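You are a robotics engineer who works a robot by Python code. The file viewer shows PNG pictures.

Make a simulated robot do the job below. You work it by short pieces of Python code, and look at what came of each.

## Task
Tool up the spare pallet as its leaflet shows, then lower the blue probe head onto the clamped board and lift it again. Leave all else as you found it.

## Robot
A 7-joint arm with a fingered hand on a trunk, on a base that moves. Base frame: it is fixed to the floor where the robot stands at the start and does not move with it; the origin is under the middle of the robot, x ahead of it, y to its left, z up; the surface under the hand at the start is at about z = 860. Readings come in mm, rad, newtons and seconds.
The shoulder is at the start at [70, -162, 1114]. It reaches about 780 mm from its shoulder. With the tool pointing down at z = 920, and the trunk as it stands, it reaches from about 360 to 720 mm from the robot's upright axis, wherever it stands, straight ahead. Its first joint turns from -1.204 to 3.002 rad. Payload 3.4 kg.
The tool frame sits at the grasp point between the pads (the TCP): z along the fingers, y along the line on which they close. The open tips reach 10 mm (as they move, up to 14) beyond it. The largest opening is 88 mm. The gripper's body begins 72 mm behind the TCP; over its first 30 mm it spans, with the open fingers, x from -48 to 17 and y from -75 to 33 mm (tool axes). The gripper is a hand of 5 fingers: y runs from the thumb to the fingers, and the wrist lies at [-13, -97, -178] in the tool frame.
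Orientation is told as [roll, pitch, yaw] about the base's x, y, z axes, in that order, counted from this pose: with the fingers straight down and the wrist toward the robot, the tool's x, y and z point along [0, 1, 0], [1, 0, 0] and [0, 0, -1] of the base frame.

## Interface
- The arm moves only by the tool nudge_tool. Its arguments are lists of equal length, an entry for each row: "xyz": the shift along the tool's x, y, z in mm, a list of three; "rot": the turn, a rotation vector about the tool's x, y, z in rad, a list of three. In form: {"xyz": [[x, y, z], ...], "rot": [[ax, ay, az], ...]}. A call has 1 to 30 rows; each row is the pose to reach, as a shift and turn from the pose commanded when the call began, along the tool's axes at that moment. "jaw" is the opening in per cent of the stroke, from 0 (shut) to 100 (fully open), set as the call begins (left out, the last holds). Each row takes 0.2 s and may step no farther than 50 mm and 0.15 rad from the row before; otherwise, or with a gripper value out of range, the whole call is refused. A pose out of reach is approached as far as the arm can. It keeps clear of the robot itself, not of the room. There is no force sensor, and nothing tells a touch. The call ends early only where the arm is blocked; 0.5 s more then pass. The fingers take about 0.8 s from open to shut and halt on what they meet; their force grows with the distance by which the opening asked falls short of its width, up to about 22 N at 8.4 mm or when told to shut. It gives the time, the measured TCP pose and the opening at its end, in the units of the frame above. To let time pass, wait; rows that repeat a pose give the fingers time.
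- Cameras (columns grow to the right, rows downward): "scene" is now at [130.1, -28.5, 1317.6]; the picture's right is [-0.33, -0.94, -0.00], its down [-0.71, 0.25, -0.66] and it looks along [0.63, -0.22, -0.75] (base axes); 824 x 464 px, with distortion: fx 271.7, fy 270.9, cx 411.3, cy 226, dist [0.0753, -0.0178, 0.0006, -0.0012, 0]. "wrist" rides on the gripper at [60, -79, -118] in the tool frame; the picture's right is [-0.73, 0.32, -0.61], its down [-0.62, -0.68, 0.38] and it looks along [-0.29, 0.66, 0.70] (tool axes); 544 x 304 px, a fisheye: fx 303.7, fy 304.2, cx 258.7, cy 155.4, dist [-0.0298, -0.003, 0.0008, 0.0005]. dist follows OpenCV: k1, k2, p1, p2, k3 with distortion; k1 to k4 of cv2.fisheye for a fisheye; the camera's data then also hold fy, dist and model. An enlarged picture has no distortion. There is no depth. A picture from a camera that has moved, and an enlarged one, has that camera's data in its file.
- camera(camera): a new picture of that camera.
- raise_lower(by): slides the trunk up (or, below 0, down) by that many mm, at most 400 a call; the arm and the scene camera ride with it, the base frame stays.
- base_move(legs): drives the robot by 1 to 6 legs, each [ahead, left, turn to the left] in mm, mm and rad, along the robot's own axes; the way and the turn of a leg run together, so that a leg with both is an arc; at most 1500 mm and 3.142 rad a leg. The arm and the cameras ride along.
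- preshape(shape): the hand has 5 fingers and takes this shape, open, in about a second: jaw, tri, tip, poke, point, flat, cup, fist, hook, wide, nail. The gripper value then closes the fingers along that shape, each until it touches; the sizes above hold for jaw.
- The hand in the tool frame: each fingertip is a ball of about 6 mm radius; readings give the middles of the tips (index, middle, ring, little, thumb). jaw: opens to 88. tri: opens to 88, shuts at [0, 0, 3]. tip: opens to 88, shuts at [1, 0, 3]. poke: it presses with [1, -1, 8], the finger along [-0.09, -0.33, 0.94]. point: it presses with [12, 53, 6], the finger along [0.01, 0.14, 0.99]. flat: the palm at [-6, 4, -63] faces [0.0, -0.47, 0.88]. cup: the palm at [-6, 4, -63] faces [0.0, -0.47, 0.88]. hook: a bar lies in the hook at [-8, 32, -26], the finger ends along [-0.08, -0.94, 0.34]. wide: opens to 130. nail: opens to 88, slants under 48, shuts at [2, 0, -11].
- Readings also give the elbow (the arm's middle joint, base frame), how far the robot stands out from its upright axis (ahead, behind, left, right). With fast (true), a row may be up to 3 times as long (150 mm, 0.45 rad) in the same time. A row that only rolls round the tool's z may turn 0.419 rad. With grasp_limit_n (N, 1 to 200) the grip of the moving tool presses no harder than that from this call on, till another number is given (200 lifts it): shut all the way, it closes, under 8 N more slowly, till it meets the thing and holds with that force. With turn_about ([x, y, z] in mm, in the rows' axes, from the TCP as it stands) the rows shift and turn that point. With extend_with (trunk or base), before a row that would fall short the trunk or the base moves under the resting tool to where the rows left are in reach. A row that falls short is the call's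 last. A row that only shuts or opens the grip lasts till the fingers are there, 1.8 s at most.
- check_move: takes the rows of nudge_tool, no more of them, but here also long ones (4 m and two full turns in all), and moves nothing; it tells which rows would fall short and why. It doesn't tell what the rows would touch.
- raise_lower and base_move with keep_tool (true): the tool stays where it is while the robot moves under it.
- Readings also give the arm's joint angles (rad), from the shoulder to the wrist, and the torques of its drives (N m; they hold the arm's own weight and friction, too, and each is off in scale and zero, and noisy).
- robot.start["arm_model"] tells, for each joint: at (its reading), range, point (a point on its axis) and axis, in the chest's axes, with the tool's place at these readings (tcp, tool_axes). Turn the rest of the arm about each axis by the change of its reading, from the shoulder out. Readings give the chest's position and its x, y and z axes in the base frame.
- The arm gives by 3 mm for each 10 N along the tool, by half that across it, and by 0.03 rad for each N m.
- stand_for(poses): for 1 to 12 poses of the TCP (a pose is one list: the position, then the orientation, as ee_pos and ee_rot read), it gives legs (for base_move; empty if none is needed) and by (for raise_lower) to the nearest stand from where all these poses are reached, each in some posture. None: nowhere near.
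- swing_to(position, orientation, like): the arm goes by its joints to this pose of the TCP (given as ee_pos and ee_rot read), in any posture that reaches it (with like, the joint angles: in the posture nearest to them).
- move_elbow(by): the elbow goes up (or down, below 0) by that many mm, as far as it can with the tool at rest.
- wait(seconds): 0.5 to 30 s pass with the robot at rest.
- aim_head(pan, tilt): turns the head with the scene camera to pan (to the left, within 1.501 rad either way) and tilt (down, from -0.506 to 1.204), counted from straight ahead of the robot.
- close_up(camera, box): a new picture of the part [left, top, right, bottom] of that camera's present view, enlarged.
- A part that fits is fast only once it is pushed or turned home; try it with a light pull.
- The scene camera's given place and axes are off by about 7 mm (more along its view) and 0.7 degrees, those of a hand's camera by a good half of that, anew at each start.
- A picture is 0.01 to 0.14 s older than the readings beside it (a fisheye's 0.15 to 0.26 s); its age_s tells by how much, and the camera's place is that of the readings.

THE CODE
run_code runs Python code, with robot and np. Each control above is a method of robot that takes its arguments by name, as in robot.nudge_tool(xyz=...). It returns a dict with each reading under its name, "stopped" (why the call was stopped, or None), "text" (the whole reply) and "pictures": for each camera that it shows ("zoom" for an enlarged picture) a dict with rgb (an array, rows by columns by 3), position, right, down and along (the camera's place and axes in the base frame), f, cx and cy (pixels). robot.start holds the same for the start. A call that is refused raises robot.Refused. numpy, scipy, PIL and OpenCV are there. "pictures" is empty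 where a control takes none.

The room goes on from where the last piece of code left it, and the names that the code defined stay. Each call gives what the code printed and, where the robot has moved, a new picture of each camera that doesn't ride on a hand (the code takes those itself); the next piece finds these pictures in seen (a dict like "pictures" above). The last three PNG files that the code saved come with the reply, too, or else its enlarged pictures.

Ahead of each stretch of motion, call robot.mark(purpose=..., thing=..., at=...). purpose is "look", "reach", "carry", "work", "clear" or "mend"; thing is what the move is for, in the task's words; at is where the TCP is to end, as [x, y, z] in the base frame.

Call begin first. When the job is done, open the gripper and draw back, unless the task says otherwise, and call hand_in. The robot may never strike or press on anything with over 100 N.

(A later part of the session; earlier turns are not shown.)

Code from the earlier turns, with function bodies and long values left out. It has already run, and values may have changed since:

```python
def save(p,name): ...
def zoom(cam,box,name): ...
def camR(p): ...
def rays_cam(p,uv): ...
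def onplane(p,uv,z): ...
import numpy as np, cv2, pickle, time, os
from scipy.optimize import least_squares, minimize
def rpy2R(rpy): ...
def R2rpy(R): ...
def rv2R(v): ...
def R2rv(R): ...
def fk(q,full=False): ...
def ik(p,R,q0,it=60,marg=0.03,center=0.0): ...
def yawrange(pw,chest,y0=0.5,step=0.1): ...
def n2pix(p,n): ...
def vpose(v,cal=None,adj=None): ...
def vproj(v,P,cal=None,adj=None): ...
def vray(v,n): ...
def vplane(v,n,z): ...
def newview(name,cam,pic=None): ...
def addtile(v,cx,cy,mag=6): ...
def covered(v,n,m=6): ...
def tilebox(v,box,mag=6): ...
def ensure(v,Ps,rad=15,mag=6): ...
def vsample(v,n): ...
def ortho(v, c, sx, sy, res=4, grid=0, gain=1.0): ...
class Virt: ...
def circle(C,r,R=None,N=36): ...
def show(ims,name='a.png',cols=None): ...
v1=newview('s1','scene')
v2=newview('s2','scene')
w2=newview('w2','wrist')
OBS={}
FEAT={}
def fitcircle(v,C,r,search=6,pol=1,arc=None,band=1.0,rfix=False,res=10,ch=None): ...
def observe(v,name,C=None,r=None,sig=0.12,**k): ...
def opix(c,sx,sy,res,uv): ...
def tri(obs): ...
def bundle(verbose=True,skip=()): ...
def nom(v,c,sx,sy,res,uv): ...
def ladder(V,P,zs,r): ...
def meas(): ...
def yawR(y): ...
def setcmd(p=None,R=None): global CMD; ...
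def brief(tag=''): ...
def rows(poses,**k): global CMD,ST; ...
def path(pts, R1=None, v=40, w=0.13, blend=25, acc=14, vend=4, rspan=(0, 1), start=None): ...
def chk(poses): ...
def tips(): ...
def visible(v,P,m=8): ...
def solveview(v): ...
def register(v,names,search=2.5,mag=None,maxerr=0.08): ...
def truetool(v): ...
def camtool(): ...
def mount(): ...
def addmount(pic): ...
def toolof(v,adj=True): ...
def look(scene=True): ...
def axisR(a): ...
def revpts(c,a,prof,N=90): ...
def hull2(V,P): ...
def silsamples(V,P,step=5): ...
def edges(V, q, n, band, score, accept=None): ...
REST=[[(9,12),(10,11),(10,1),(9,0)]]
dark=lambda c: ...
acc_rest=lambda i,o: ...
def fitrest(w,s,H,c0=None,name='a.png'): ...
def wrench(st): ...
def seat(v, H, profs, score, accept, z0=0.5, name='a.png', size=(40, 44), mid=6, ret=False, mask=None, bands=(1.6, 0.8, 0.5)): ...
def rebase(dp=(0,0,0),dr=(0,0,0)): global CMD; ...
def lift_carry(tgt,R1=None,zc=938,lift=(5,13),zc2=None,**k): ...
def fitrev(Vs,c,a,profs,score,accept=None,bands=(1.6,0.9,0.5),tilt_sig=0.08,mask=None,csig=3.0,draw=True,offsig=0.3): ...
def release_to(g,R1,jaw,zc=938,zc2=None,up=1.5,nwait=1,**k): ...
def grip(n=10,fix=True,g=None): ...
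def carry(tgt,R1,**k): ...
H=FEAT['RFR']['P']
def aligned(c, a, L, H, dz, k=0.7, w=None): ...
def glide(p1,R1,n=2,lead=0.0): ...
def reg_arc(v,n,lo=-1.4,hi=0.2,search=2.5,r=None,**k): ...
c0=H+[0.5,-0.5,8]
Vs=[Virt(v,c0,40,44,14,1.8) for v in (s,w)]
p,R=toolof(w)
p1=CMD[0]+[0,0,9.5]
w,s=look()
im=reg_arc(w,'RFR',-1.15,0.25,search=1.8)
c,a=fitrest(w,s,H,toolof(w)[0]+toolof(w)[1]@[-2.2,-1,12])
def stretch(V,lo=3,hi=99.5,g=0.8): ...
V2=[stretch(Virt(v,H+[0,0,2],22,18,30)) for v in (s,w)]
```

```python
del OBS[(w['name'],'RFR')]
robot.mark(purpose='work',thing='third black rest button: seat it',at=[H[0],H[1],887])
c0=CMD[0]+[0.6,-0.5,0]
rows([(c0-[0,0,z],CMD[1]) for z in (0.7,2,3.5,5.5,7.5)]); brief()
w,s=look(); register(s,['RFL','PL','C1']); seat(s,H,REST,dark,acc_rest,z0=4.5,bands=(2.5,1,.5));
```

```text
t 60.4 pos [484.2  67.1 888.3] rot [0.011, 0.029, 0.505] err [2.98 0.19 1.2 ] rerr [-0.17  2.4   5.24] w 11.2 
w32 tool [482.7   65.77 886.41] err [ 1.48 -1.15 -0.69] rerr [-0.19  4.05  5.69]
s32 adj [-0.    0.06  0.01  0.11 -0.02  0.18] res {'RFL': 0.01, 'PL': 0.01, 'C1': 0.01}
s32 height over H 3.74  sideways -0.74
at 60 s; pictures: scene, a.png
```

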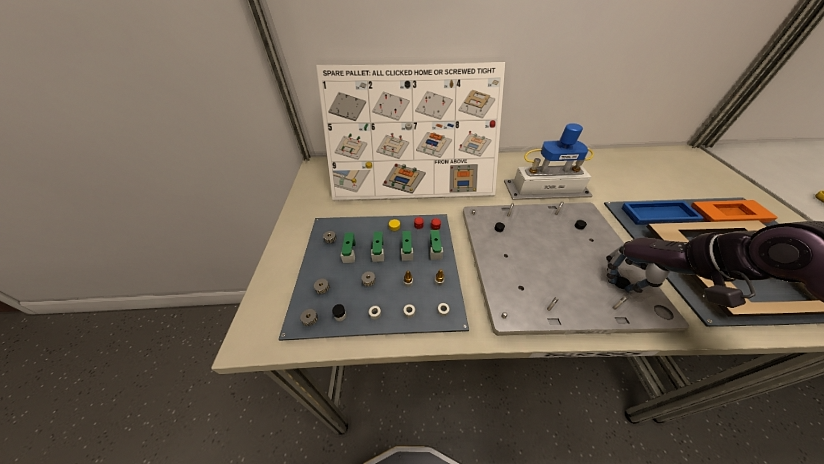

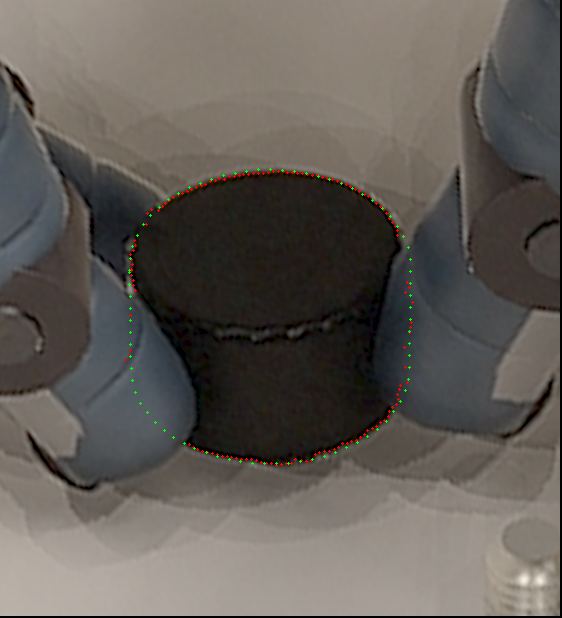

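```python
rows([(CMD[0]-[0,0,1.2],CMD[1])])
rebase([0.3,-0.9,0.4],[-1,1.5,2.5])
K=FEAT['K4']['P']; g=K+[0,0,1.0]
robot.mark(purpose='reach',thing='fourth black rest button',at=g.tolist())
release_to(g,yawR(1.05),38,zc=945,up=0.5); grip(12)
H=FEAT['RFL']['P']; R1=yawR(1.05); tgt=H+[0,0,9+2.5]-R1@[-1.3,-1.2,13.3]
robot.mark(purpose='carry',thing='fourth black rest button to the front left hole',at=[H[0],H[1],888])
carry(tgt,R1,zc=942)
w,s=look(); ims=register(w,['PL'])+register(s,['RFL','PL','C1','C2','C3'])
c,a=fitrest(w,s,H,toolof(w)[0]-[0,0,13])
def rimview(w,s,H,r,c=None,a=None,L=8,rs=5,name='b.png',size=(22,18),res=30):
    addtile(w,*n2pix(w['pic'],vproj(w,H))[0],mag=8); ensure(s,[H],10)
    V2=[stretch(Virt(v,H+[0,0,2],*size,res)) for v in (s,w)]
    for V in V2:
        if c is not None: V.circ(c-a*L,rs,(0,255,255),axisR(a),18)
        V.circ(H,r,(255,255,0),N=18)
    show(V2,name); return V2
V2=rimview(w,s,H,5.38,c,a)
seat(s,FEAT['RFR']['P'],REST,dark,acc_rest,z0=0,name='c.png');
```

```text
at grasp t 65.9 pos [423.3 567.1 887.4] rot [-0.001, 0.002, 1.05] err [1.58 2.85 0.08] rerr [-2.23  0.13  0.  ] w 34.5 
w33 tool [423.29 565.23 885.83] err [ 1.58  0.99 -1.49] rerr [-4.88  0.45  3.19]
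grip t 67.4 pos [421.1 564.5 887.3] rot [-0.001, 0.002, 1.05] err [ 0.33  1.41 -0.45] rerr [-2.23  0.13  0.  ] w 14.8 
[[7.6, 11.7, 2.8], [-7.7, 12.0, 2.2], [-20.7, -6.4, -48.4], [-29.9, -7.0, -53.9], [-0.6, -13.7, 2.5]]
hover t 71.0 pos [472.  240.7 898.1] rot [-0.001, 0.002, 1.05] err [-0.29  0.03 -1.16] rerr [-2.23  0.13  0.  ] w 12.8 
[[7.9, 11.9, 4.1], [-8.0, 10.6, 3.1], [-21.3, -4.0, -55.3], [-31.2, -5.1, -58.3], [-0.1, -12.9, 2.1]]
w34 tool [472.53 240.33 897.61] err [ 0.25 -0.34 -1.65] rerr [-0.7   1.3   2.11]
s34 adj [-0.03  0.09  0.06  0.15 -0.05  0.17] res {'PL': 0.02, 'C1': 0.01, 'C2': 0.04, 'C3': 0.01}
fit c [472.34 239.38 886.38] tilt mrad [-43.09  -6.81] sd [ 0.26  0.2   0.32 16.53 16.88] offs [ 0.   -0.04 -0.46  0.33]
in tool [-0.31 -0.9  11.24] tip-hole [-0.13  0.46  3.92]
s34 height over H 0.21  sideways 0.51
at 71 s; pictures: scene, a.png, b.png, c.png
```

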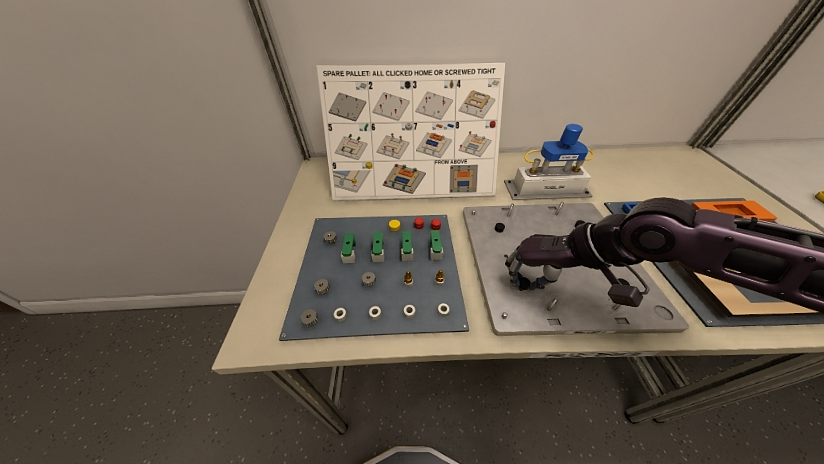

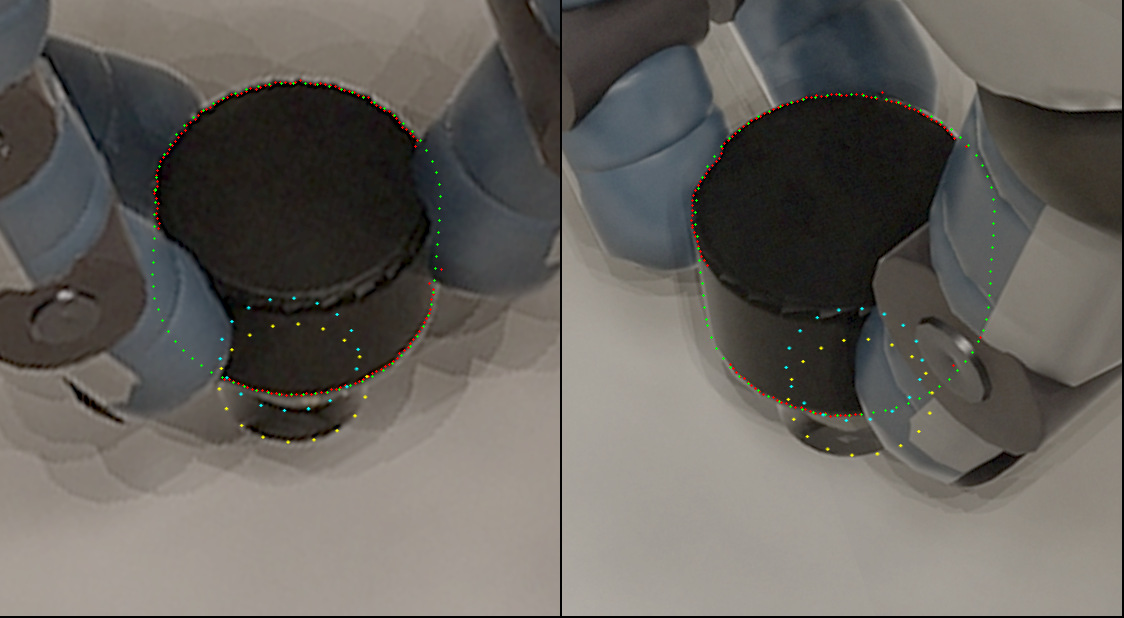

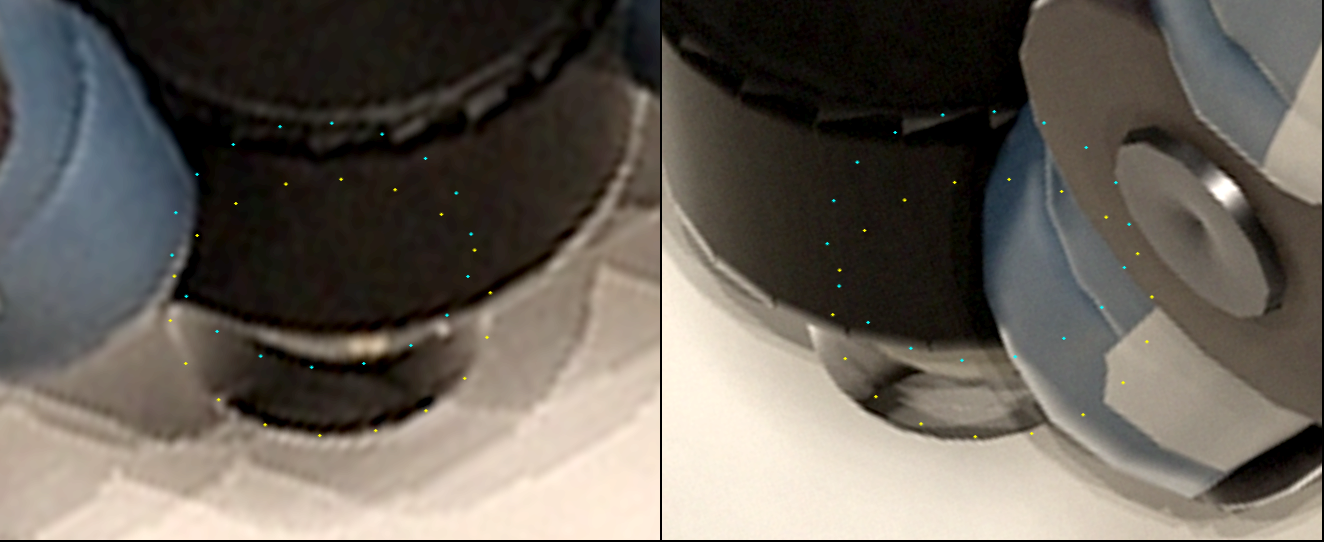

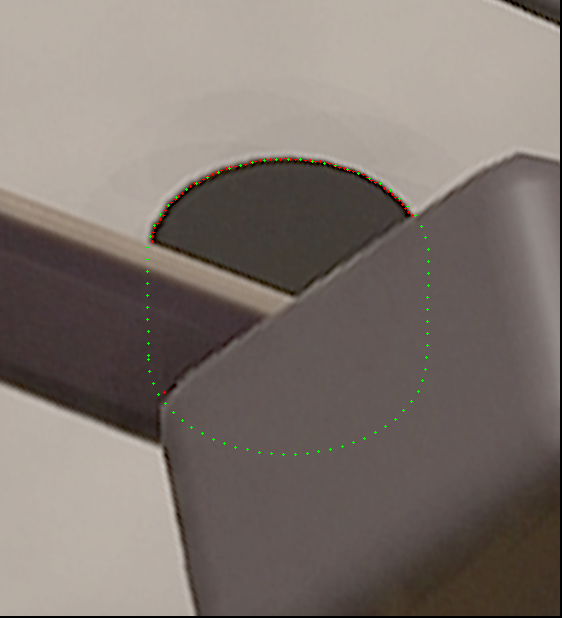

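```python
im=reg_arc(w,'RFL',-1.3,0.25,search=1.5); show([im],'c.png')
c,a=fitrest(w,s,H,toolof(w)[0]-[0,0,11.5]); V2=rimview(w,s,H,5.38,c,a)
```

```text
w34 adj [ 0.38 -0.6   0.06 -0.31 -0.24 -0.28] res {'RFL': 0.04}
fit c [472.79 239.1  885.83] tilt mrad [-50.82  -6.36] sd [ 0.26  0.2   0.32 16.84 16.52] offs [ 0.01 -0.01 -0.15  0.01]
in tool [-0.14 -0.56 11.85] tip-hole [0.38 0.17 3.38]
at 71 s; pictures: c.png, a.png, b.png
```

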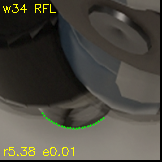

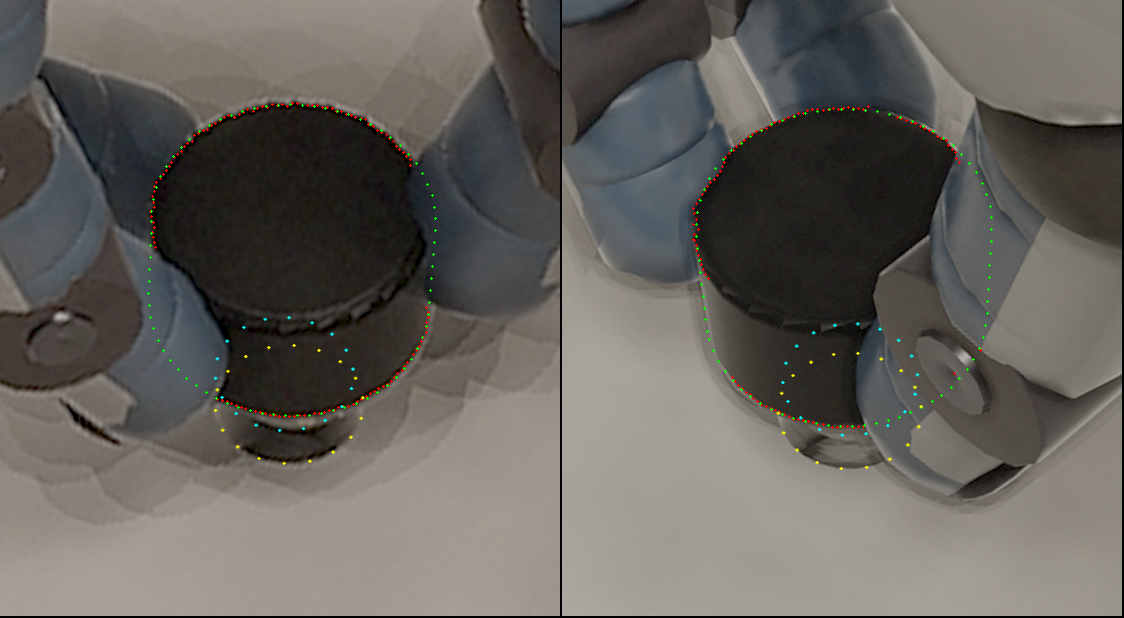

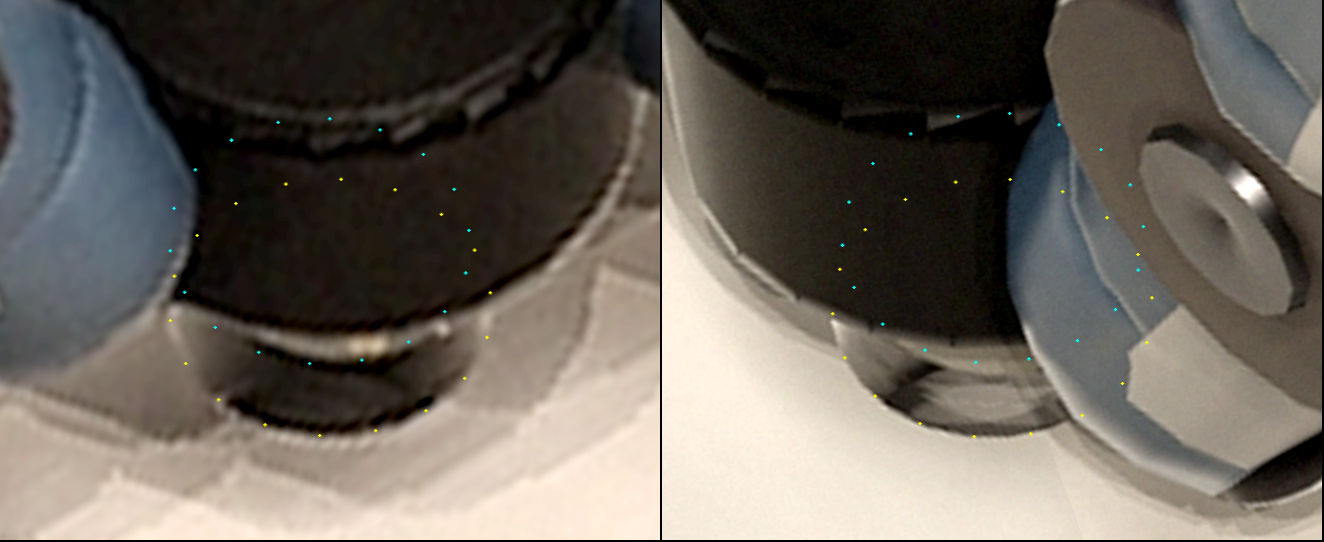

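```python
robot.mark(purpose='work',thing='fourth black rest button: seat it',at=[H[0],H[1],886])
c0=CMD[0]+[-0.15,-0.05,0]
rows([(c0-[0,0,z],CMD[1]) for z in (1.2,2.6,4.5,7.5,10.5,12)]); brief()
w,s=look(); register(s,['PL','C1','C2','C3']); V=seat(s,H,REST,dark,acc_rest,z0=0.8,bands=(2,1,.5),name=None)
PIN=[[(7.5,0.3),(7.5,10.2),(6.7,11)],[(5,11),(5,22),(2.2,27.5),(1.5,28)]]
brass=lambda c:(c[...,0]-c[...,2])/(c.sum(-1)+30)*100
acc_pin=lambda i,o:(brass(i)>18)&(brass(i)-brass(o)>7)
ims=[V]
for n in ('T1','T2'):
    P=np.array({'T1':[490.5,387,874.5],'T2':[487.7,447,874.5]}[n])
    ensure(s,[P+[0,0,14]],18)
    Vs=[Virt(v,P+[0,0,14],26,40,14,1.5) for v in (v1,s)]
    c,a=fitrev(Vs,P,[0,0,1],PIN,brass,acc_pin,tilt_sig=0.02); FEAT[n]['P']=c; ims+=Vs
show(ims,'a.png',3)
```

```text
t 72.5 pos [471.8 240.9 888. ] rot [-0.001, 0.002, 1.05] err [-0.34  0.28  0.74] rerr [-2.23  0.13  0.  ] w 11.1 
w35 tool [472.35 239.41 886.65] err [ 0.21 -1.21 -0.61] rerr [-2.6   1.17  2.15]
s35 adj [-0.01  0.06  0.05  0.1  -0.06  0.13] res {'PL': 0.01, 'C1': 0.0, 'C2': 0.02, 'C3': 0.01}
s35 height over H 0.01  sideways -0.08
fit c [490.86 387.34 875.59] tilt mrad [-33.18  -0.66] sd [0.15 0.12 0.19 5.12 6.93] offs [-0.   -0.01  0.01  0.01]
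fit c [488.04 447.32 875.51] tilt mrad [-35.56  -6.76] sd [0.16 0.12 0.2  4.97 7.28] offs [ 0.01 -0.03  0.01  0.03]
at 72 s; pictures: scene, a.png
```

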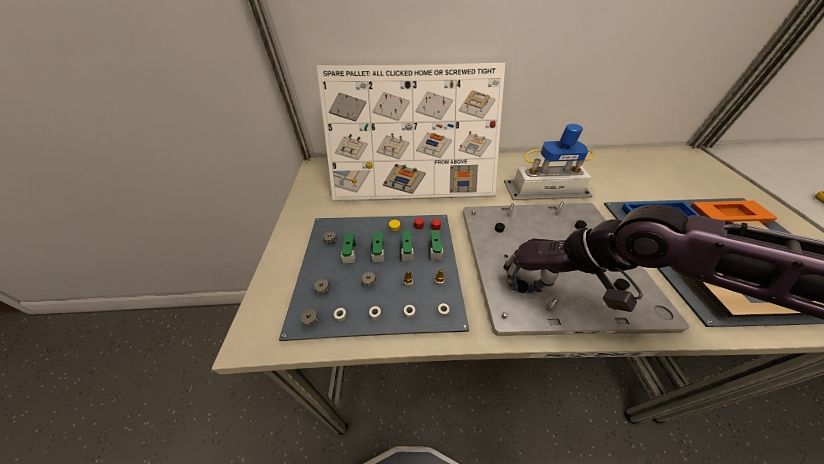

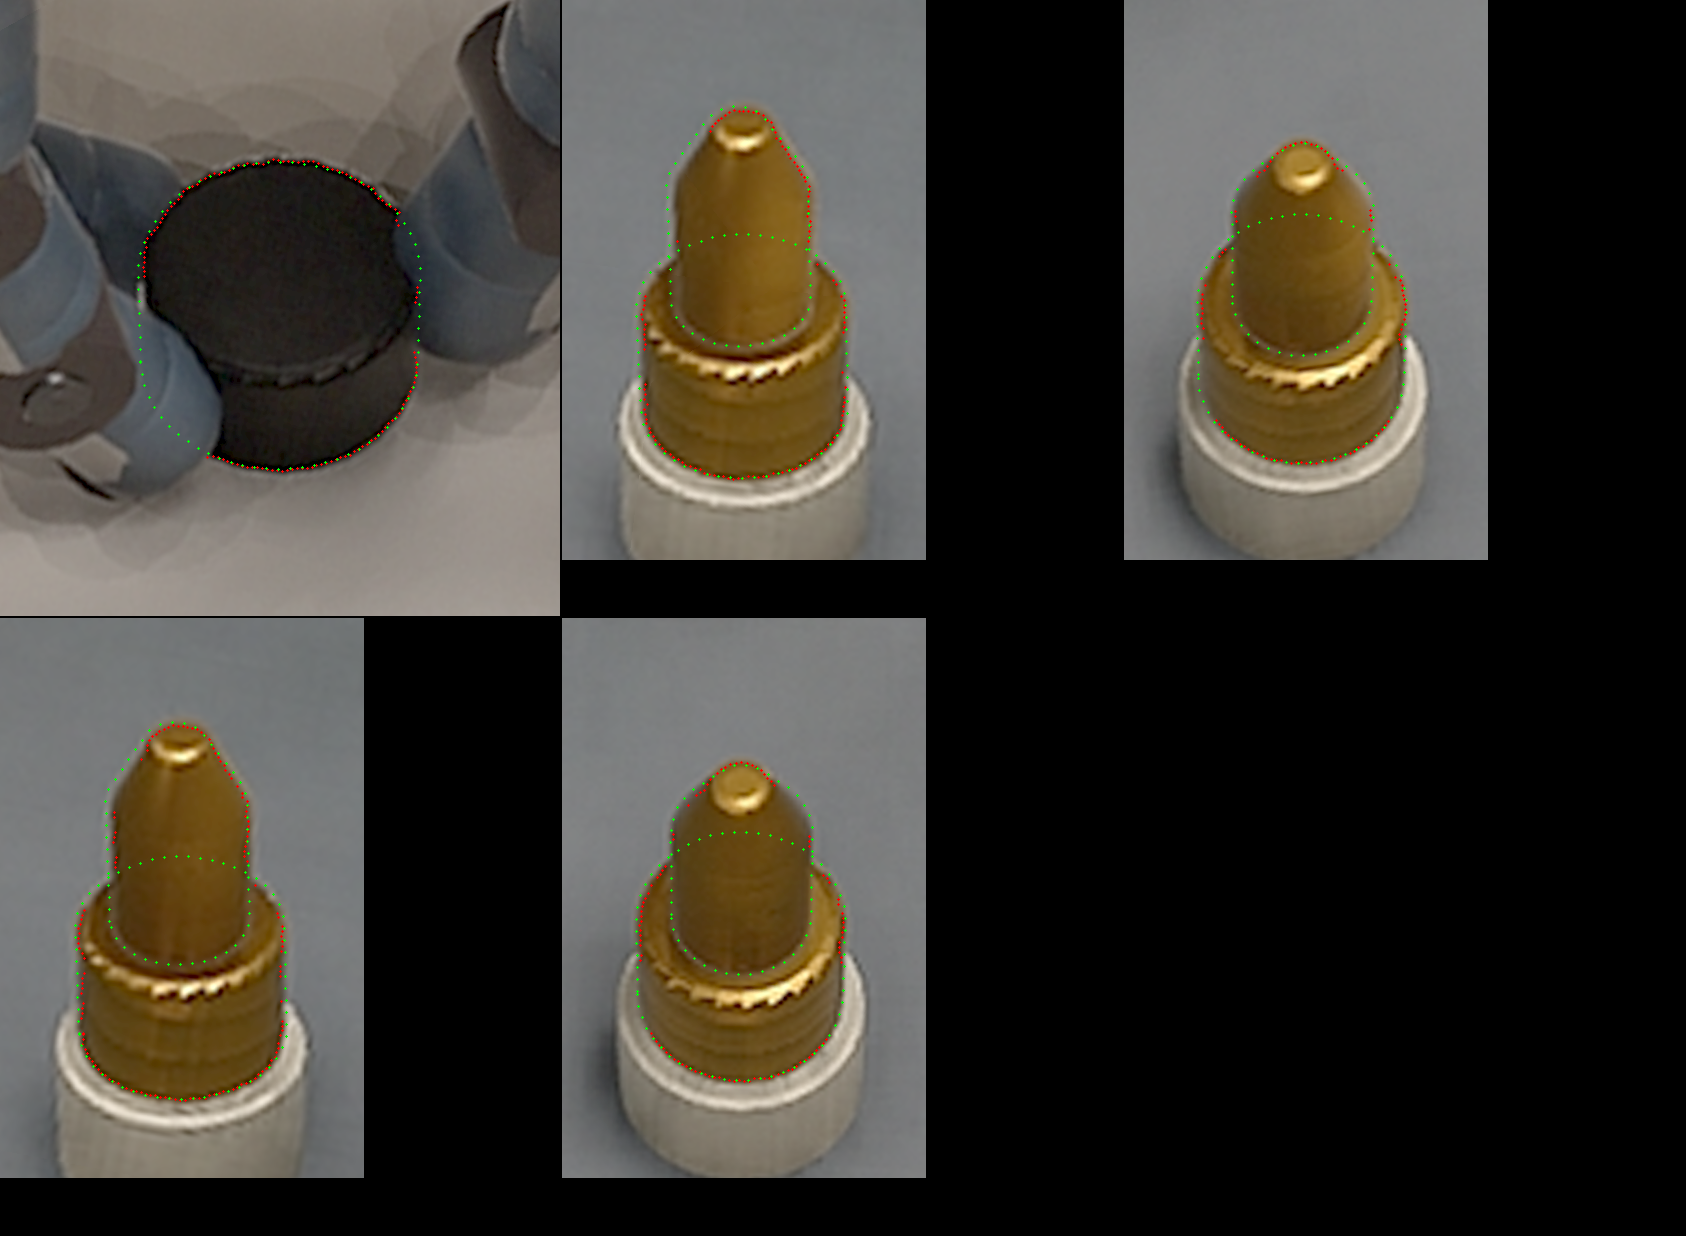

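```python
def fitprof(Vs,c,mk,x0,score,accept,sig,bands=(1.0,.6,.4)):
    x=np.r_[c[:2],x0].astype(float); xx=x.copy(); z=c[2]
    for b in bands:
        Es=[]; profs=mk(x[2:]); C=[x[0],x[1],z]
        for V in Vs:
            res=V.f/np.linalg.norm(C-V.o); hs=[hull2(V,revpts(C,[0,0,1],p))[1] for p in profs]
            for j,p in enumerate(profs):
                q,n=silsamples(V,revpts(C,[0,0,1],p)); keep=np.ones(len(q),bool)
                for jj,h in enumerate(hs):
                    if jj!=j: keep&=(q@h[:,:2].T+h[:,2]).max(1)>0.4*res
                E,st=edges(V,q[keep],n[keep],b*res,score,accept)
                if len(E): Es.append((V,j,E,res))
        def f(x):
            profs=mk(x[2:]); o=[]
            for V,j,E,res in Es:
                h=hull2(V,revpts([x[0],x[1],z],[0,0,1],profs[j]))[1]; o.append((E@h[:,:2].T+h[:,2]).max(1)/res/.2)
            return np.r_[np.concatenate(o),(x[2:]-xx[2:])/sig]
        s_=least_squares(lambda u:f(x+u-1),np.ones(len(x)),diff_step=1e-3,loss='soft_l1',max_nfev=20); x=x+s_.x-1
    profs=mk(x[2:])
    for V,j,E,res in Es:
        for e in E: cv2.circle(V.im,(int(round(e[0])),int(round(e[1]))),1,(255,0,0),-1)
        for e in silsamples(V,revpts([x[0],x[1],z],[0,0,1],profs[j]),12)[0]: cv2.circle(V.im,(int(round(e[0])),int(round(e[1]))),1,(0,255,0),-1)
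    print(x); return np.array([x[0],x[1],z]),profs
brass2=lambda c:(c[...,0]-c[...,2])*1.0
acc_pin=lambda i,o:(brass(i)>16)&(brass(i)-brass(o)>6)
mk=lambda x:[[(x[0],x[1]),(x[0],x[2]),(x[0]-.8,x[2]+.8)],[(x[3],x[2]),(x[3],x[4]),(x[5],x[6])]]
P=np.array([490.5,387.2,874.4])
Vs=[Virt(v,P+[0,0,14],26,40,14,1.5) for v in (v1,s,w2,v2)]
c,PIN=fitprof(Vs,P,mk,[7.4,0.8,10.5,4.9,22.5,2,28.3],brass,acc_pin,1.0)
FEAT['T1']['P']=c; FEAT['T2']['P']=c+[-2.82,59.98,0]; show(Vs); print(PIN)
```

```text
[490.69 387.24   7.21   1.11  10.66   4.72  21.56   2.01  28.1 ]
[[(np.float64(7.205641924798588), np.float64(1.112346436588619)), (np.float64(7.205641924798588), np.float64(10.659792476314244)), (np.float64(6.405641924798588), np.float64(11.459792476314245))], [(np.float64(4.7198979888700485), np.float64(10.659792476314244)), (np.float64(4.7198979888700485), np.float64(21.56291080925686)), (np.float64(2.007215277468858), np.float64(28.09731330352666))]]
at 72 s; pictures: a.png
```

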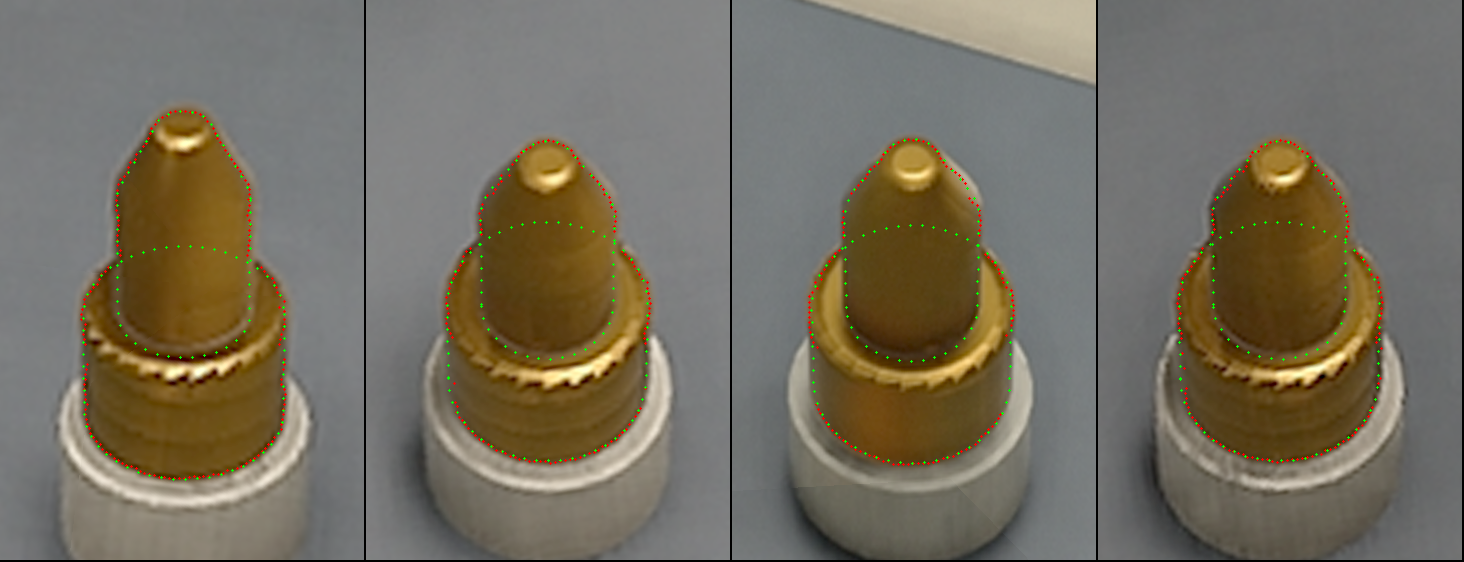

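```python
T=FEAT['T1']['P']; g=T+[0,0,12.3]
robot.mark(purpose='reach',thing='first brass locating pin',at=g.tolist())
release_to(g,yawR(1.05),33,zc=935,zc2=932,up=1.0); grip(10)
w,s=look(); ensure(w,[T+[0,0,12]],18,4); ensure(s,[T+[0,0,12]],18)
show([Virt(v,T+[0,0,10],44,50,12,1.6) for v in (s,w)])
```

```text
at grasp t 75.8 pos [491.1 387.3 885. ] rot [-0.001, 0.002, 1.05] err [ 0.41  0.06 -1.7 ] rerr [-2.23  0.13  0.  ] w 28.8 
w36 tool [490.9  387.13 885.89] err [ 0.21 -0.12 -0.81] rerr [-2.51  1.92  1.13]
grip t 77.3 pos [490.7 386.2 888.4] rot [-0.001, 0.002, 1.05] err [ 0.2  -1.06  0.95] rerr [-2.23  0.13  0.  ] w 9.7 
[[7.8, 8.5, 2.9], [-6.2, 10.1, 3.0], [-21.1, -6.0, -51.0], [-30.0, -7.2, -54.7], [0.4, -11.0, 1.6]]
w37 tool [491.14 386.05 887.54] err [ 0.64 -1.22  0.08] rerr [-3.82  0.8   0.87]
at 77 s; pictures: scene, a.png
```

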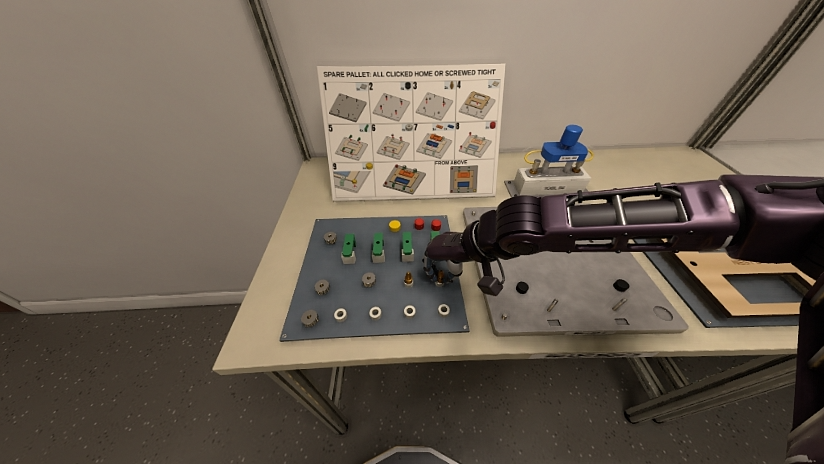

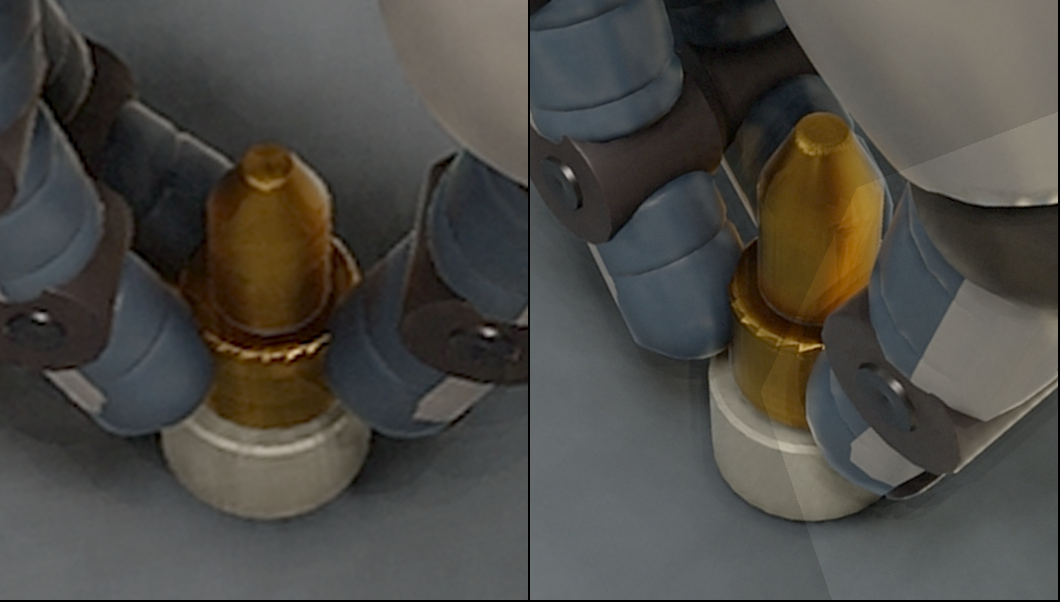

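```python
def fitpin(w,s,H,c0,name='a.png',a0=(0,0,1)):
    for v in (w,s): ensure(v,[c0+[0,0,10]],20,4 if v is w else 6)
    Vs=[Virt(v,c0+[0,0,9],36,46,14,1.6) for v in (s,w)]
    c,a=fitrev(Vs,c0,a0,PIN,brass,acc_pin,bands=(2.5,1.2,.6),tilt_sig=0.1)
    for V in Vs: V.circ(c-a*8,4,(0,255,255),axisR(a),18); V.circ(H,4.28,(255,255,0),N=18)
    show(Vs,name); p,R=toolof(w); print('in tool',R.T@(c-p),'tip-hole',c-a*8-H); return c,a
H=FEAT['PR']['P']; R1=yawR(1.0); tgt=H+[0,0,9+4]-R1@[0,-0.3,12.8]
robot.mark(purpose='carry',thing='first brass pin to the right pin hole',at=[H[0],H[1],887])
carry(tgt,R1,zc=942)
w,s=look(); ims=[reg_arc(w,'PR',-1.3,0.25,search=2.5)]+register(s,['PR','PL','C1','C2','C3']); show(ims,'c.png')
c,a=fitpin(w,s,H,toolof(w)[0]-[0,0,12.8]); V2=rimview(w,s,H,4.28,c,a,rs=4)
```

```text
hover t 81.2 pos [592.6  63.1 901. ] rot [0.003, 0.004, 1.003] err [0.64 0.47 0.73] rerr [-1.75  4.68  2.99] w 7.9 
[[7.9, 7.6, 2.8], [-8.1, 9.4, 3.2], [-21.2, -3.1, -54.8], [-30.9, -4.8, -58.6], [-0.5, -9.3, 1.3]]
w38 tool [592.94  63.79 900.3 ] err [0.98 1.16 0.03] rerr [-2.56  3.93  1.99]
w38 adj [-0.12 -0.58 -0.23 -0.36  0.15 -0.19] res {'PR': 0.04}
s38 adj [ 0.02  0.01  0.04  0.2  -0.08  0.18] res {'PR': 0.03, 'PL': 0.06, 'C1': 0.02, 'C2': 0.02, 'C3': 0.0}
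fit c [593.71  62.47 887.52] tilt mrad [36.95 27.16] sd [0.23 0.22 0.26 4.72 4.39] offs [-0.01  0.    0.06  0.06]
in tool [-1.14 -0.03 12.53] tip-hole [ 1.62 -0.13  5.05]
at 81 s; pictures: scene, c.png, a.png, b.png
```

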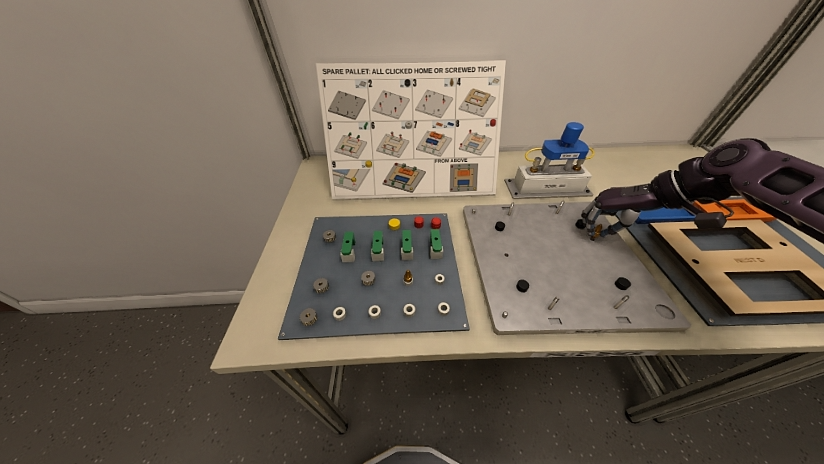

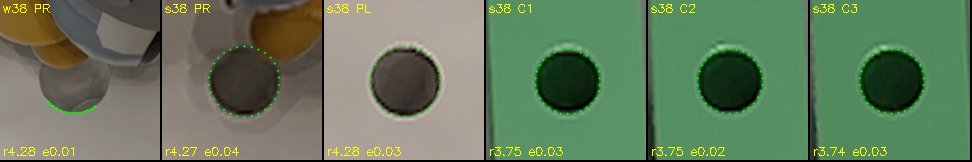

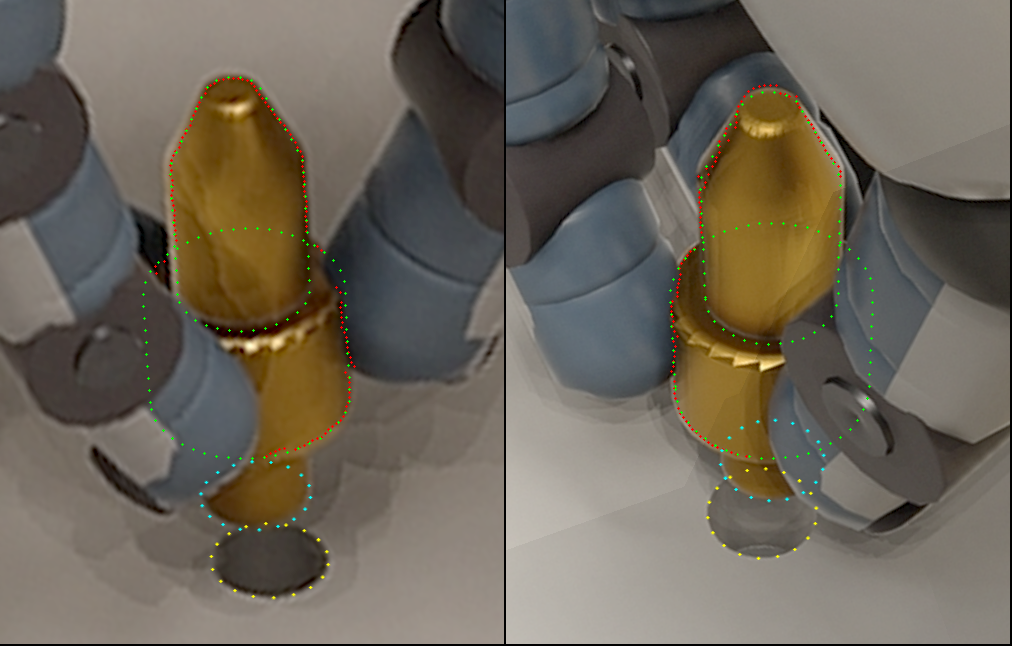

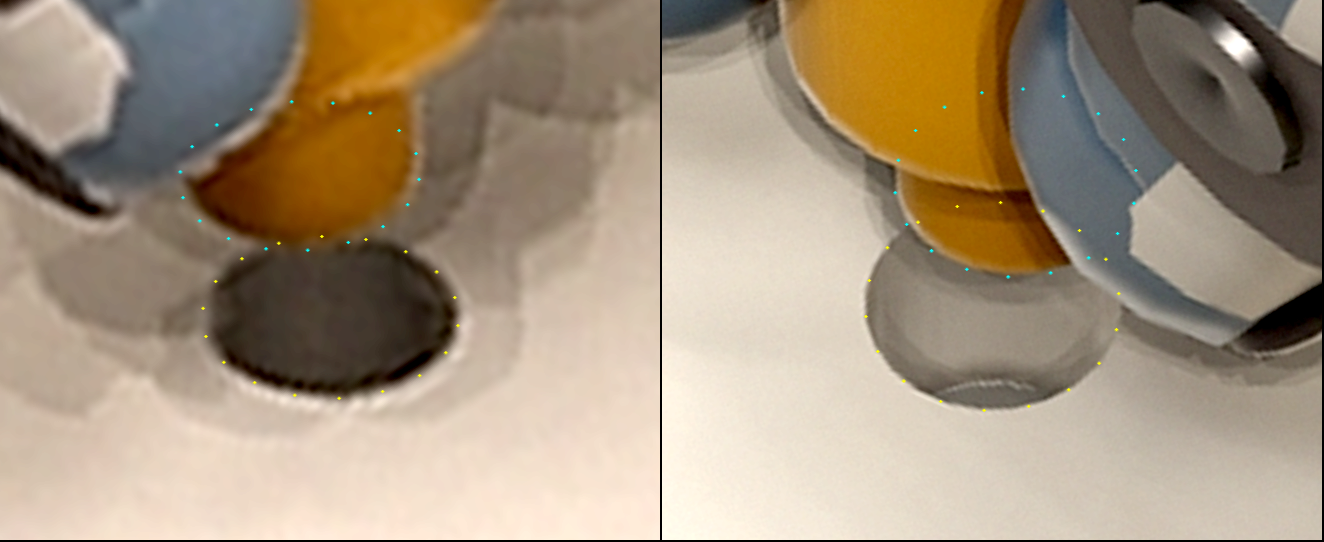

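```python
p1,R1=aligned(c,a,8,H,2.6,0.6,w)
rows(glide(p1,R1,2,0.6)); brief()
w,s=look(); ims=[reg_arc(w,'PR',-1.2,0.25,search=2.0)]+register(s,['PL','C1','C2','C3']); show(ims,'c.png')
c,a=fitpin(w,s,H,toolof(w)[0]+toolof(w)[1]@[-1.1,0,12.5]); V2=rimview(w,s,H,4.28,c,a,rs=4)
```

```text
t 81.9 pos [589.4  62.5 897.7] rot [-0.011, -0.024, 1.003] err [-0.49  0.07 -0.12] rerr [-2.03 -0.08  2.84] w 8.4 
w39 tool [589.07  62.73 896.9 ] err [-0.82  0.31 -0.92] rerr [-4.6   1.65  3.61]
w39 adj [-0.25 -0.26 -0.26 -0.19  0.24 -0.06] res {'PR': 0.03}
s39 adj [-0.05  0.09  0.07  0.11 -0.01  0.18] res {'PL': 0.03, 'C1': 0.01, 'C2': 0.03, 'C3': 0.01}
fit c [591.61  62.07 885.39] tilt mrad [-9.42  5.87] sd [0.24 0.23 0.26 5.56 4.9 ] offs [-0.06 -0.1  -0.43  1.54]
in tool [-2.45  0.96 11.26] tip-hole [-0.11 -0.35  2.91]
at 82 s; pictures: scene, c.png, a.png, b.png
```

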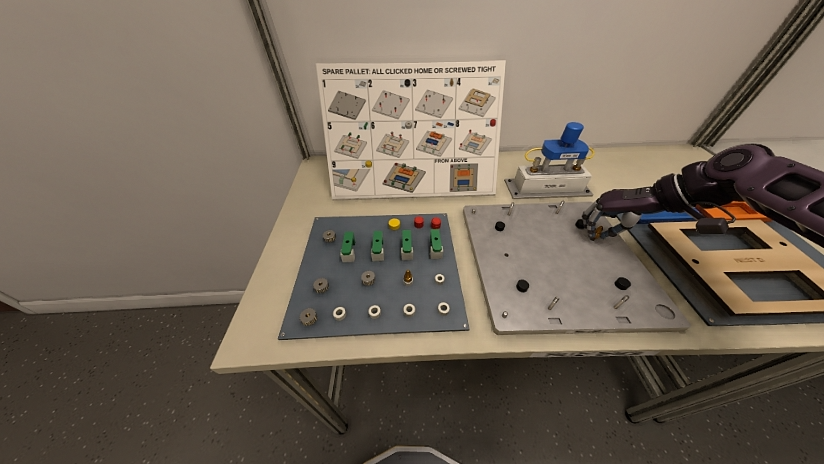

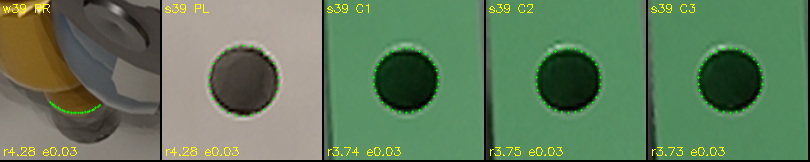

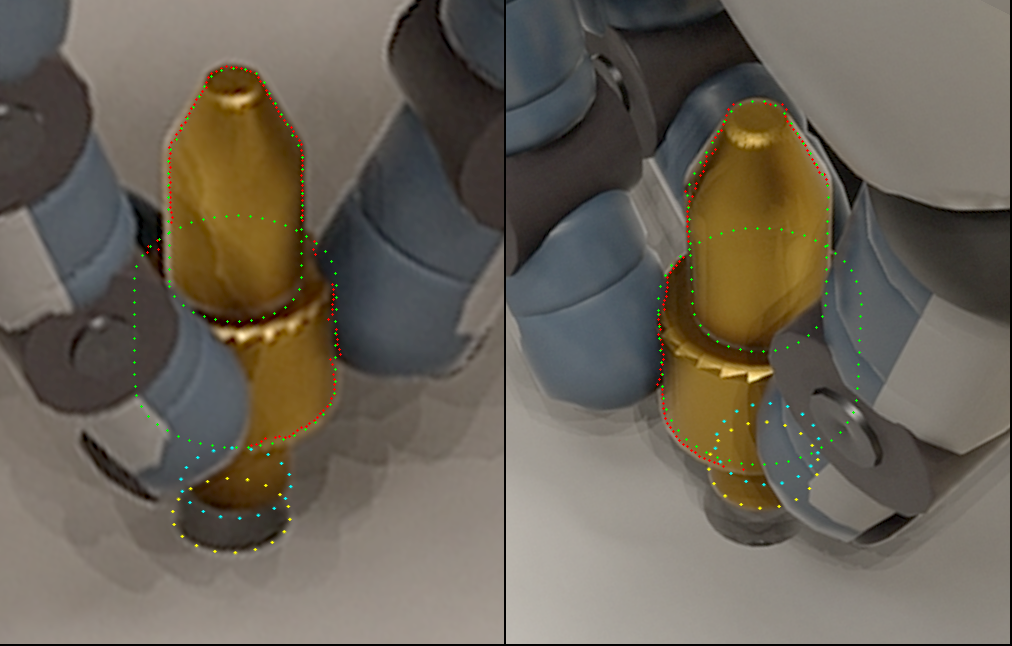

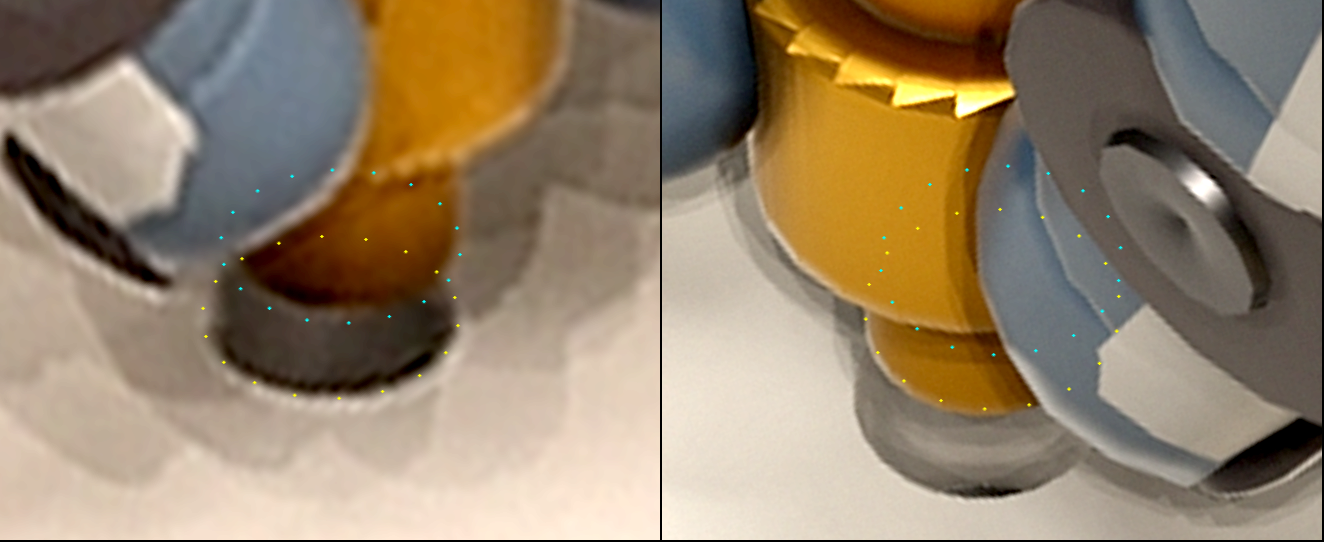

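```python
def reg_at(v,n,V,uv,lo=-1.2,hi=0.5,search=0.7,**k):
    # uv: where the circle's middle truly lies in the virtual picture V
    C=V.plane(uv,FEAT[n]['P'][2])[0]; return reg_arc(v,n,lo,hi,search=search,C=C,**k)
V=V2[1]; u0=V.pix(H)[0]
im=reg_at(w,'PR',V,u0+[-12,87]); show([im],'c.png')
c,a=fitpin(w,s,H,toolof(w)[0]+toolof(w)[1]@[-1.1,0,12.5]); V2=rimview(w,s,H,4.28,c,a,rs=4)
```

```text
w39 adj [ 1.87  0.31  1.15  0.33 -1.09 -0.08] res {'PR': 0.1}
fit c [591.37  62.38 886.02] tilt mrad [-6.91  4.56] sd [0.23 0.22 0.26 4.74 4.72] offs [ 0.01  0.04  0.25 -0.52]
in tool [-0.49 -0.69 12.13] tip-hole [-0.37 -0.04  3.55]
at 82 s; pictures: c.png, a.png, b.png
```

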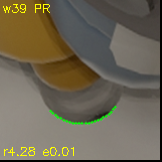

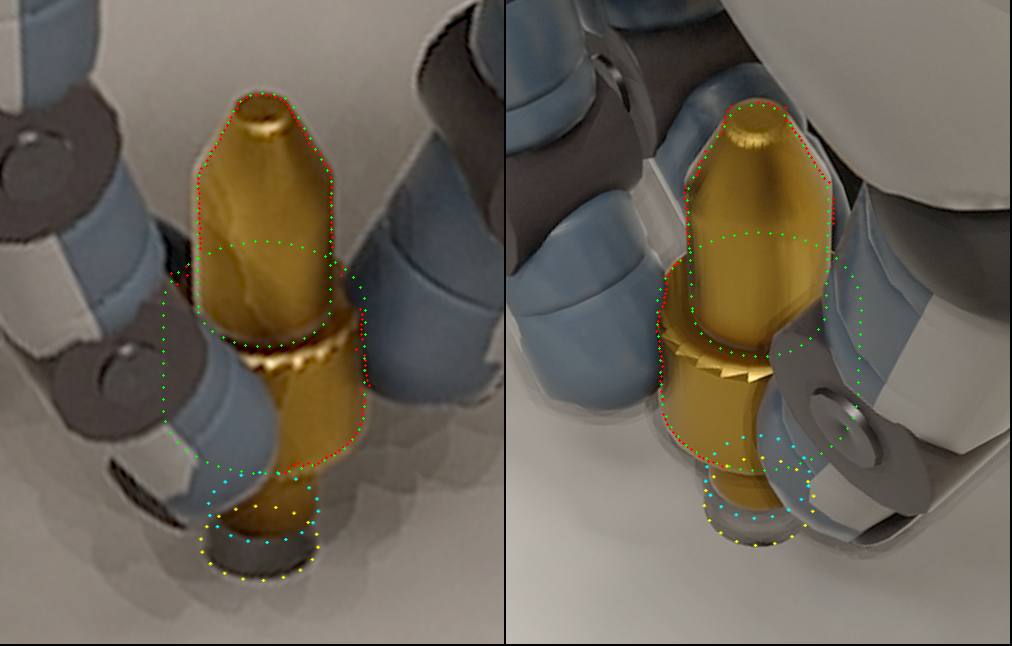

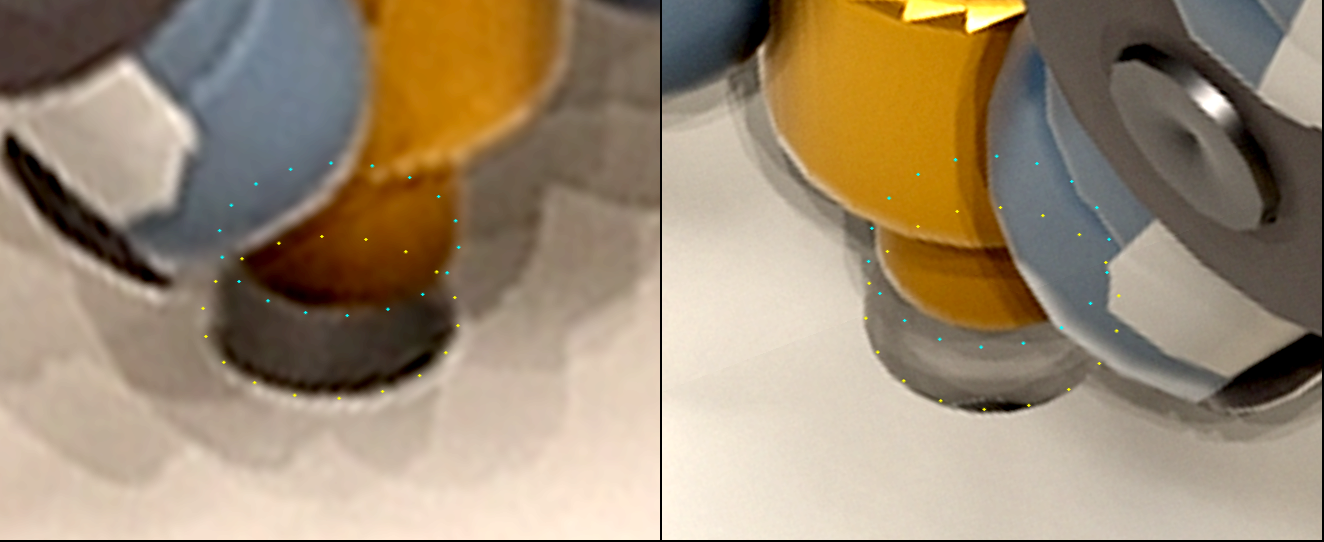

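```python
robot.mark(purpose='work',thing='first brass pin: seat it',at=[H[0],H[1],886])
c0=CMD[0]+[0.3,0.2,0]
rows([(c0-[0,0,z],CMD[1]) for z in (1.2,2.6,4.2,6.5,9)]); brief()
w,s=look(); register(s,['PL','C1','C2','C3']); V=seat(s,H,PIN,brass,acc_pin,z0=3,bands=(2.5,1,.5),mid=12)
```

```text
t 83.2 pos [589.5  64.4 892.2] rot [-0.013, -0.026, 1.003] err [-0.69  1.77  3.38] rerr [-1.42 -2.84  2.79] w 9.1 
w40 tool [591.27  61.86 891.68] err [ 1.08 -0.76  2.86] rerr [-2.93 -0.72  2.9 ]
s40 adj [-0.01  0.05  0.02  0.1  -0.02  0.06] res {'PL': 0.01, 'C1': 0.02, 'C2': 0.02, 'C3': 0.01}
s40 height over H 5.66  sideways 0.15
at 83 s; pictures: scene, a.png
```

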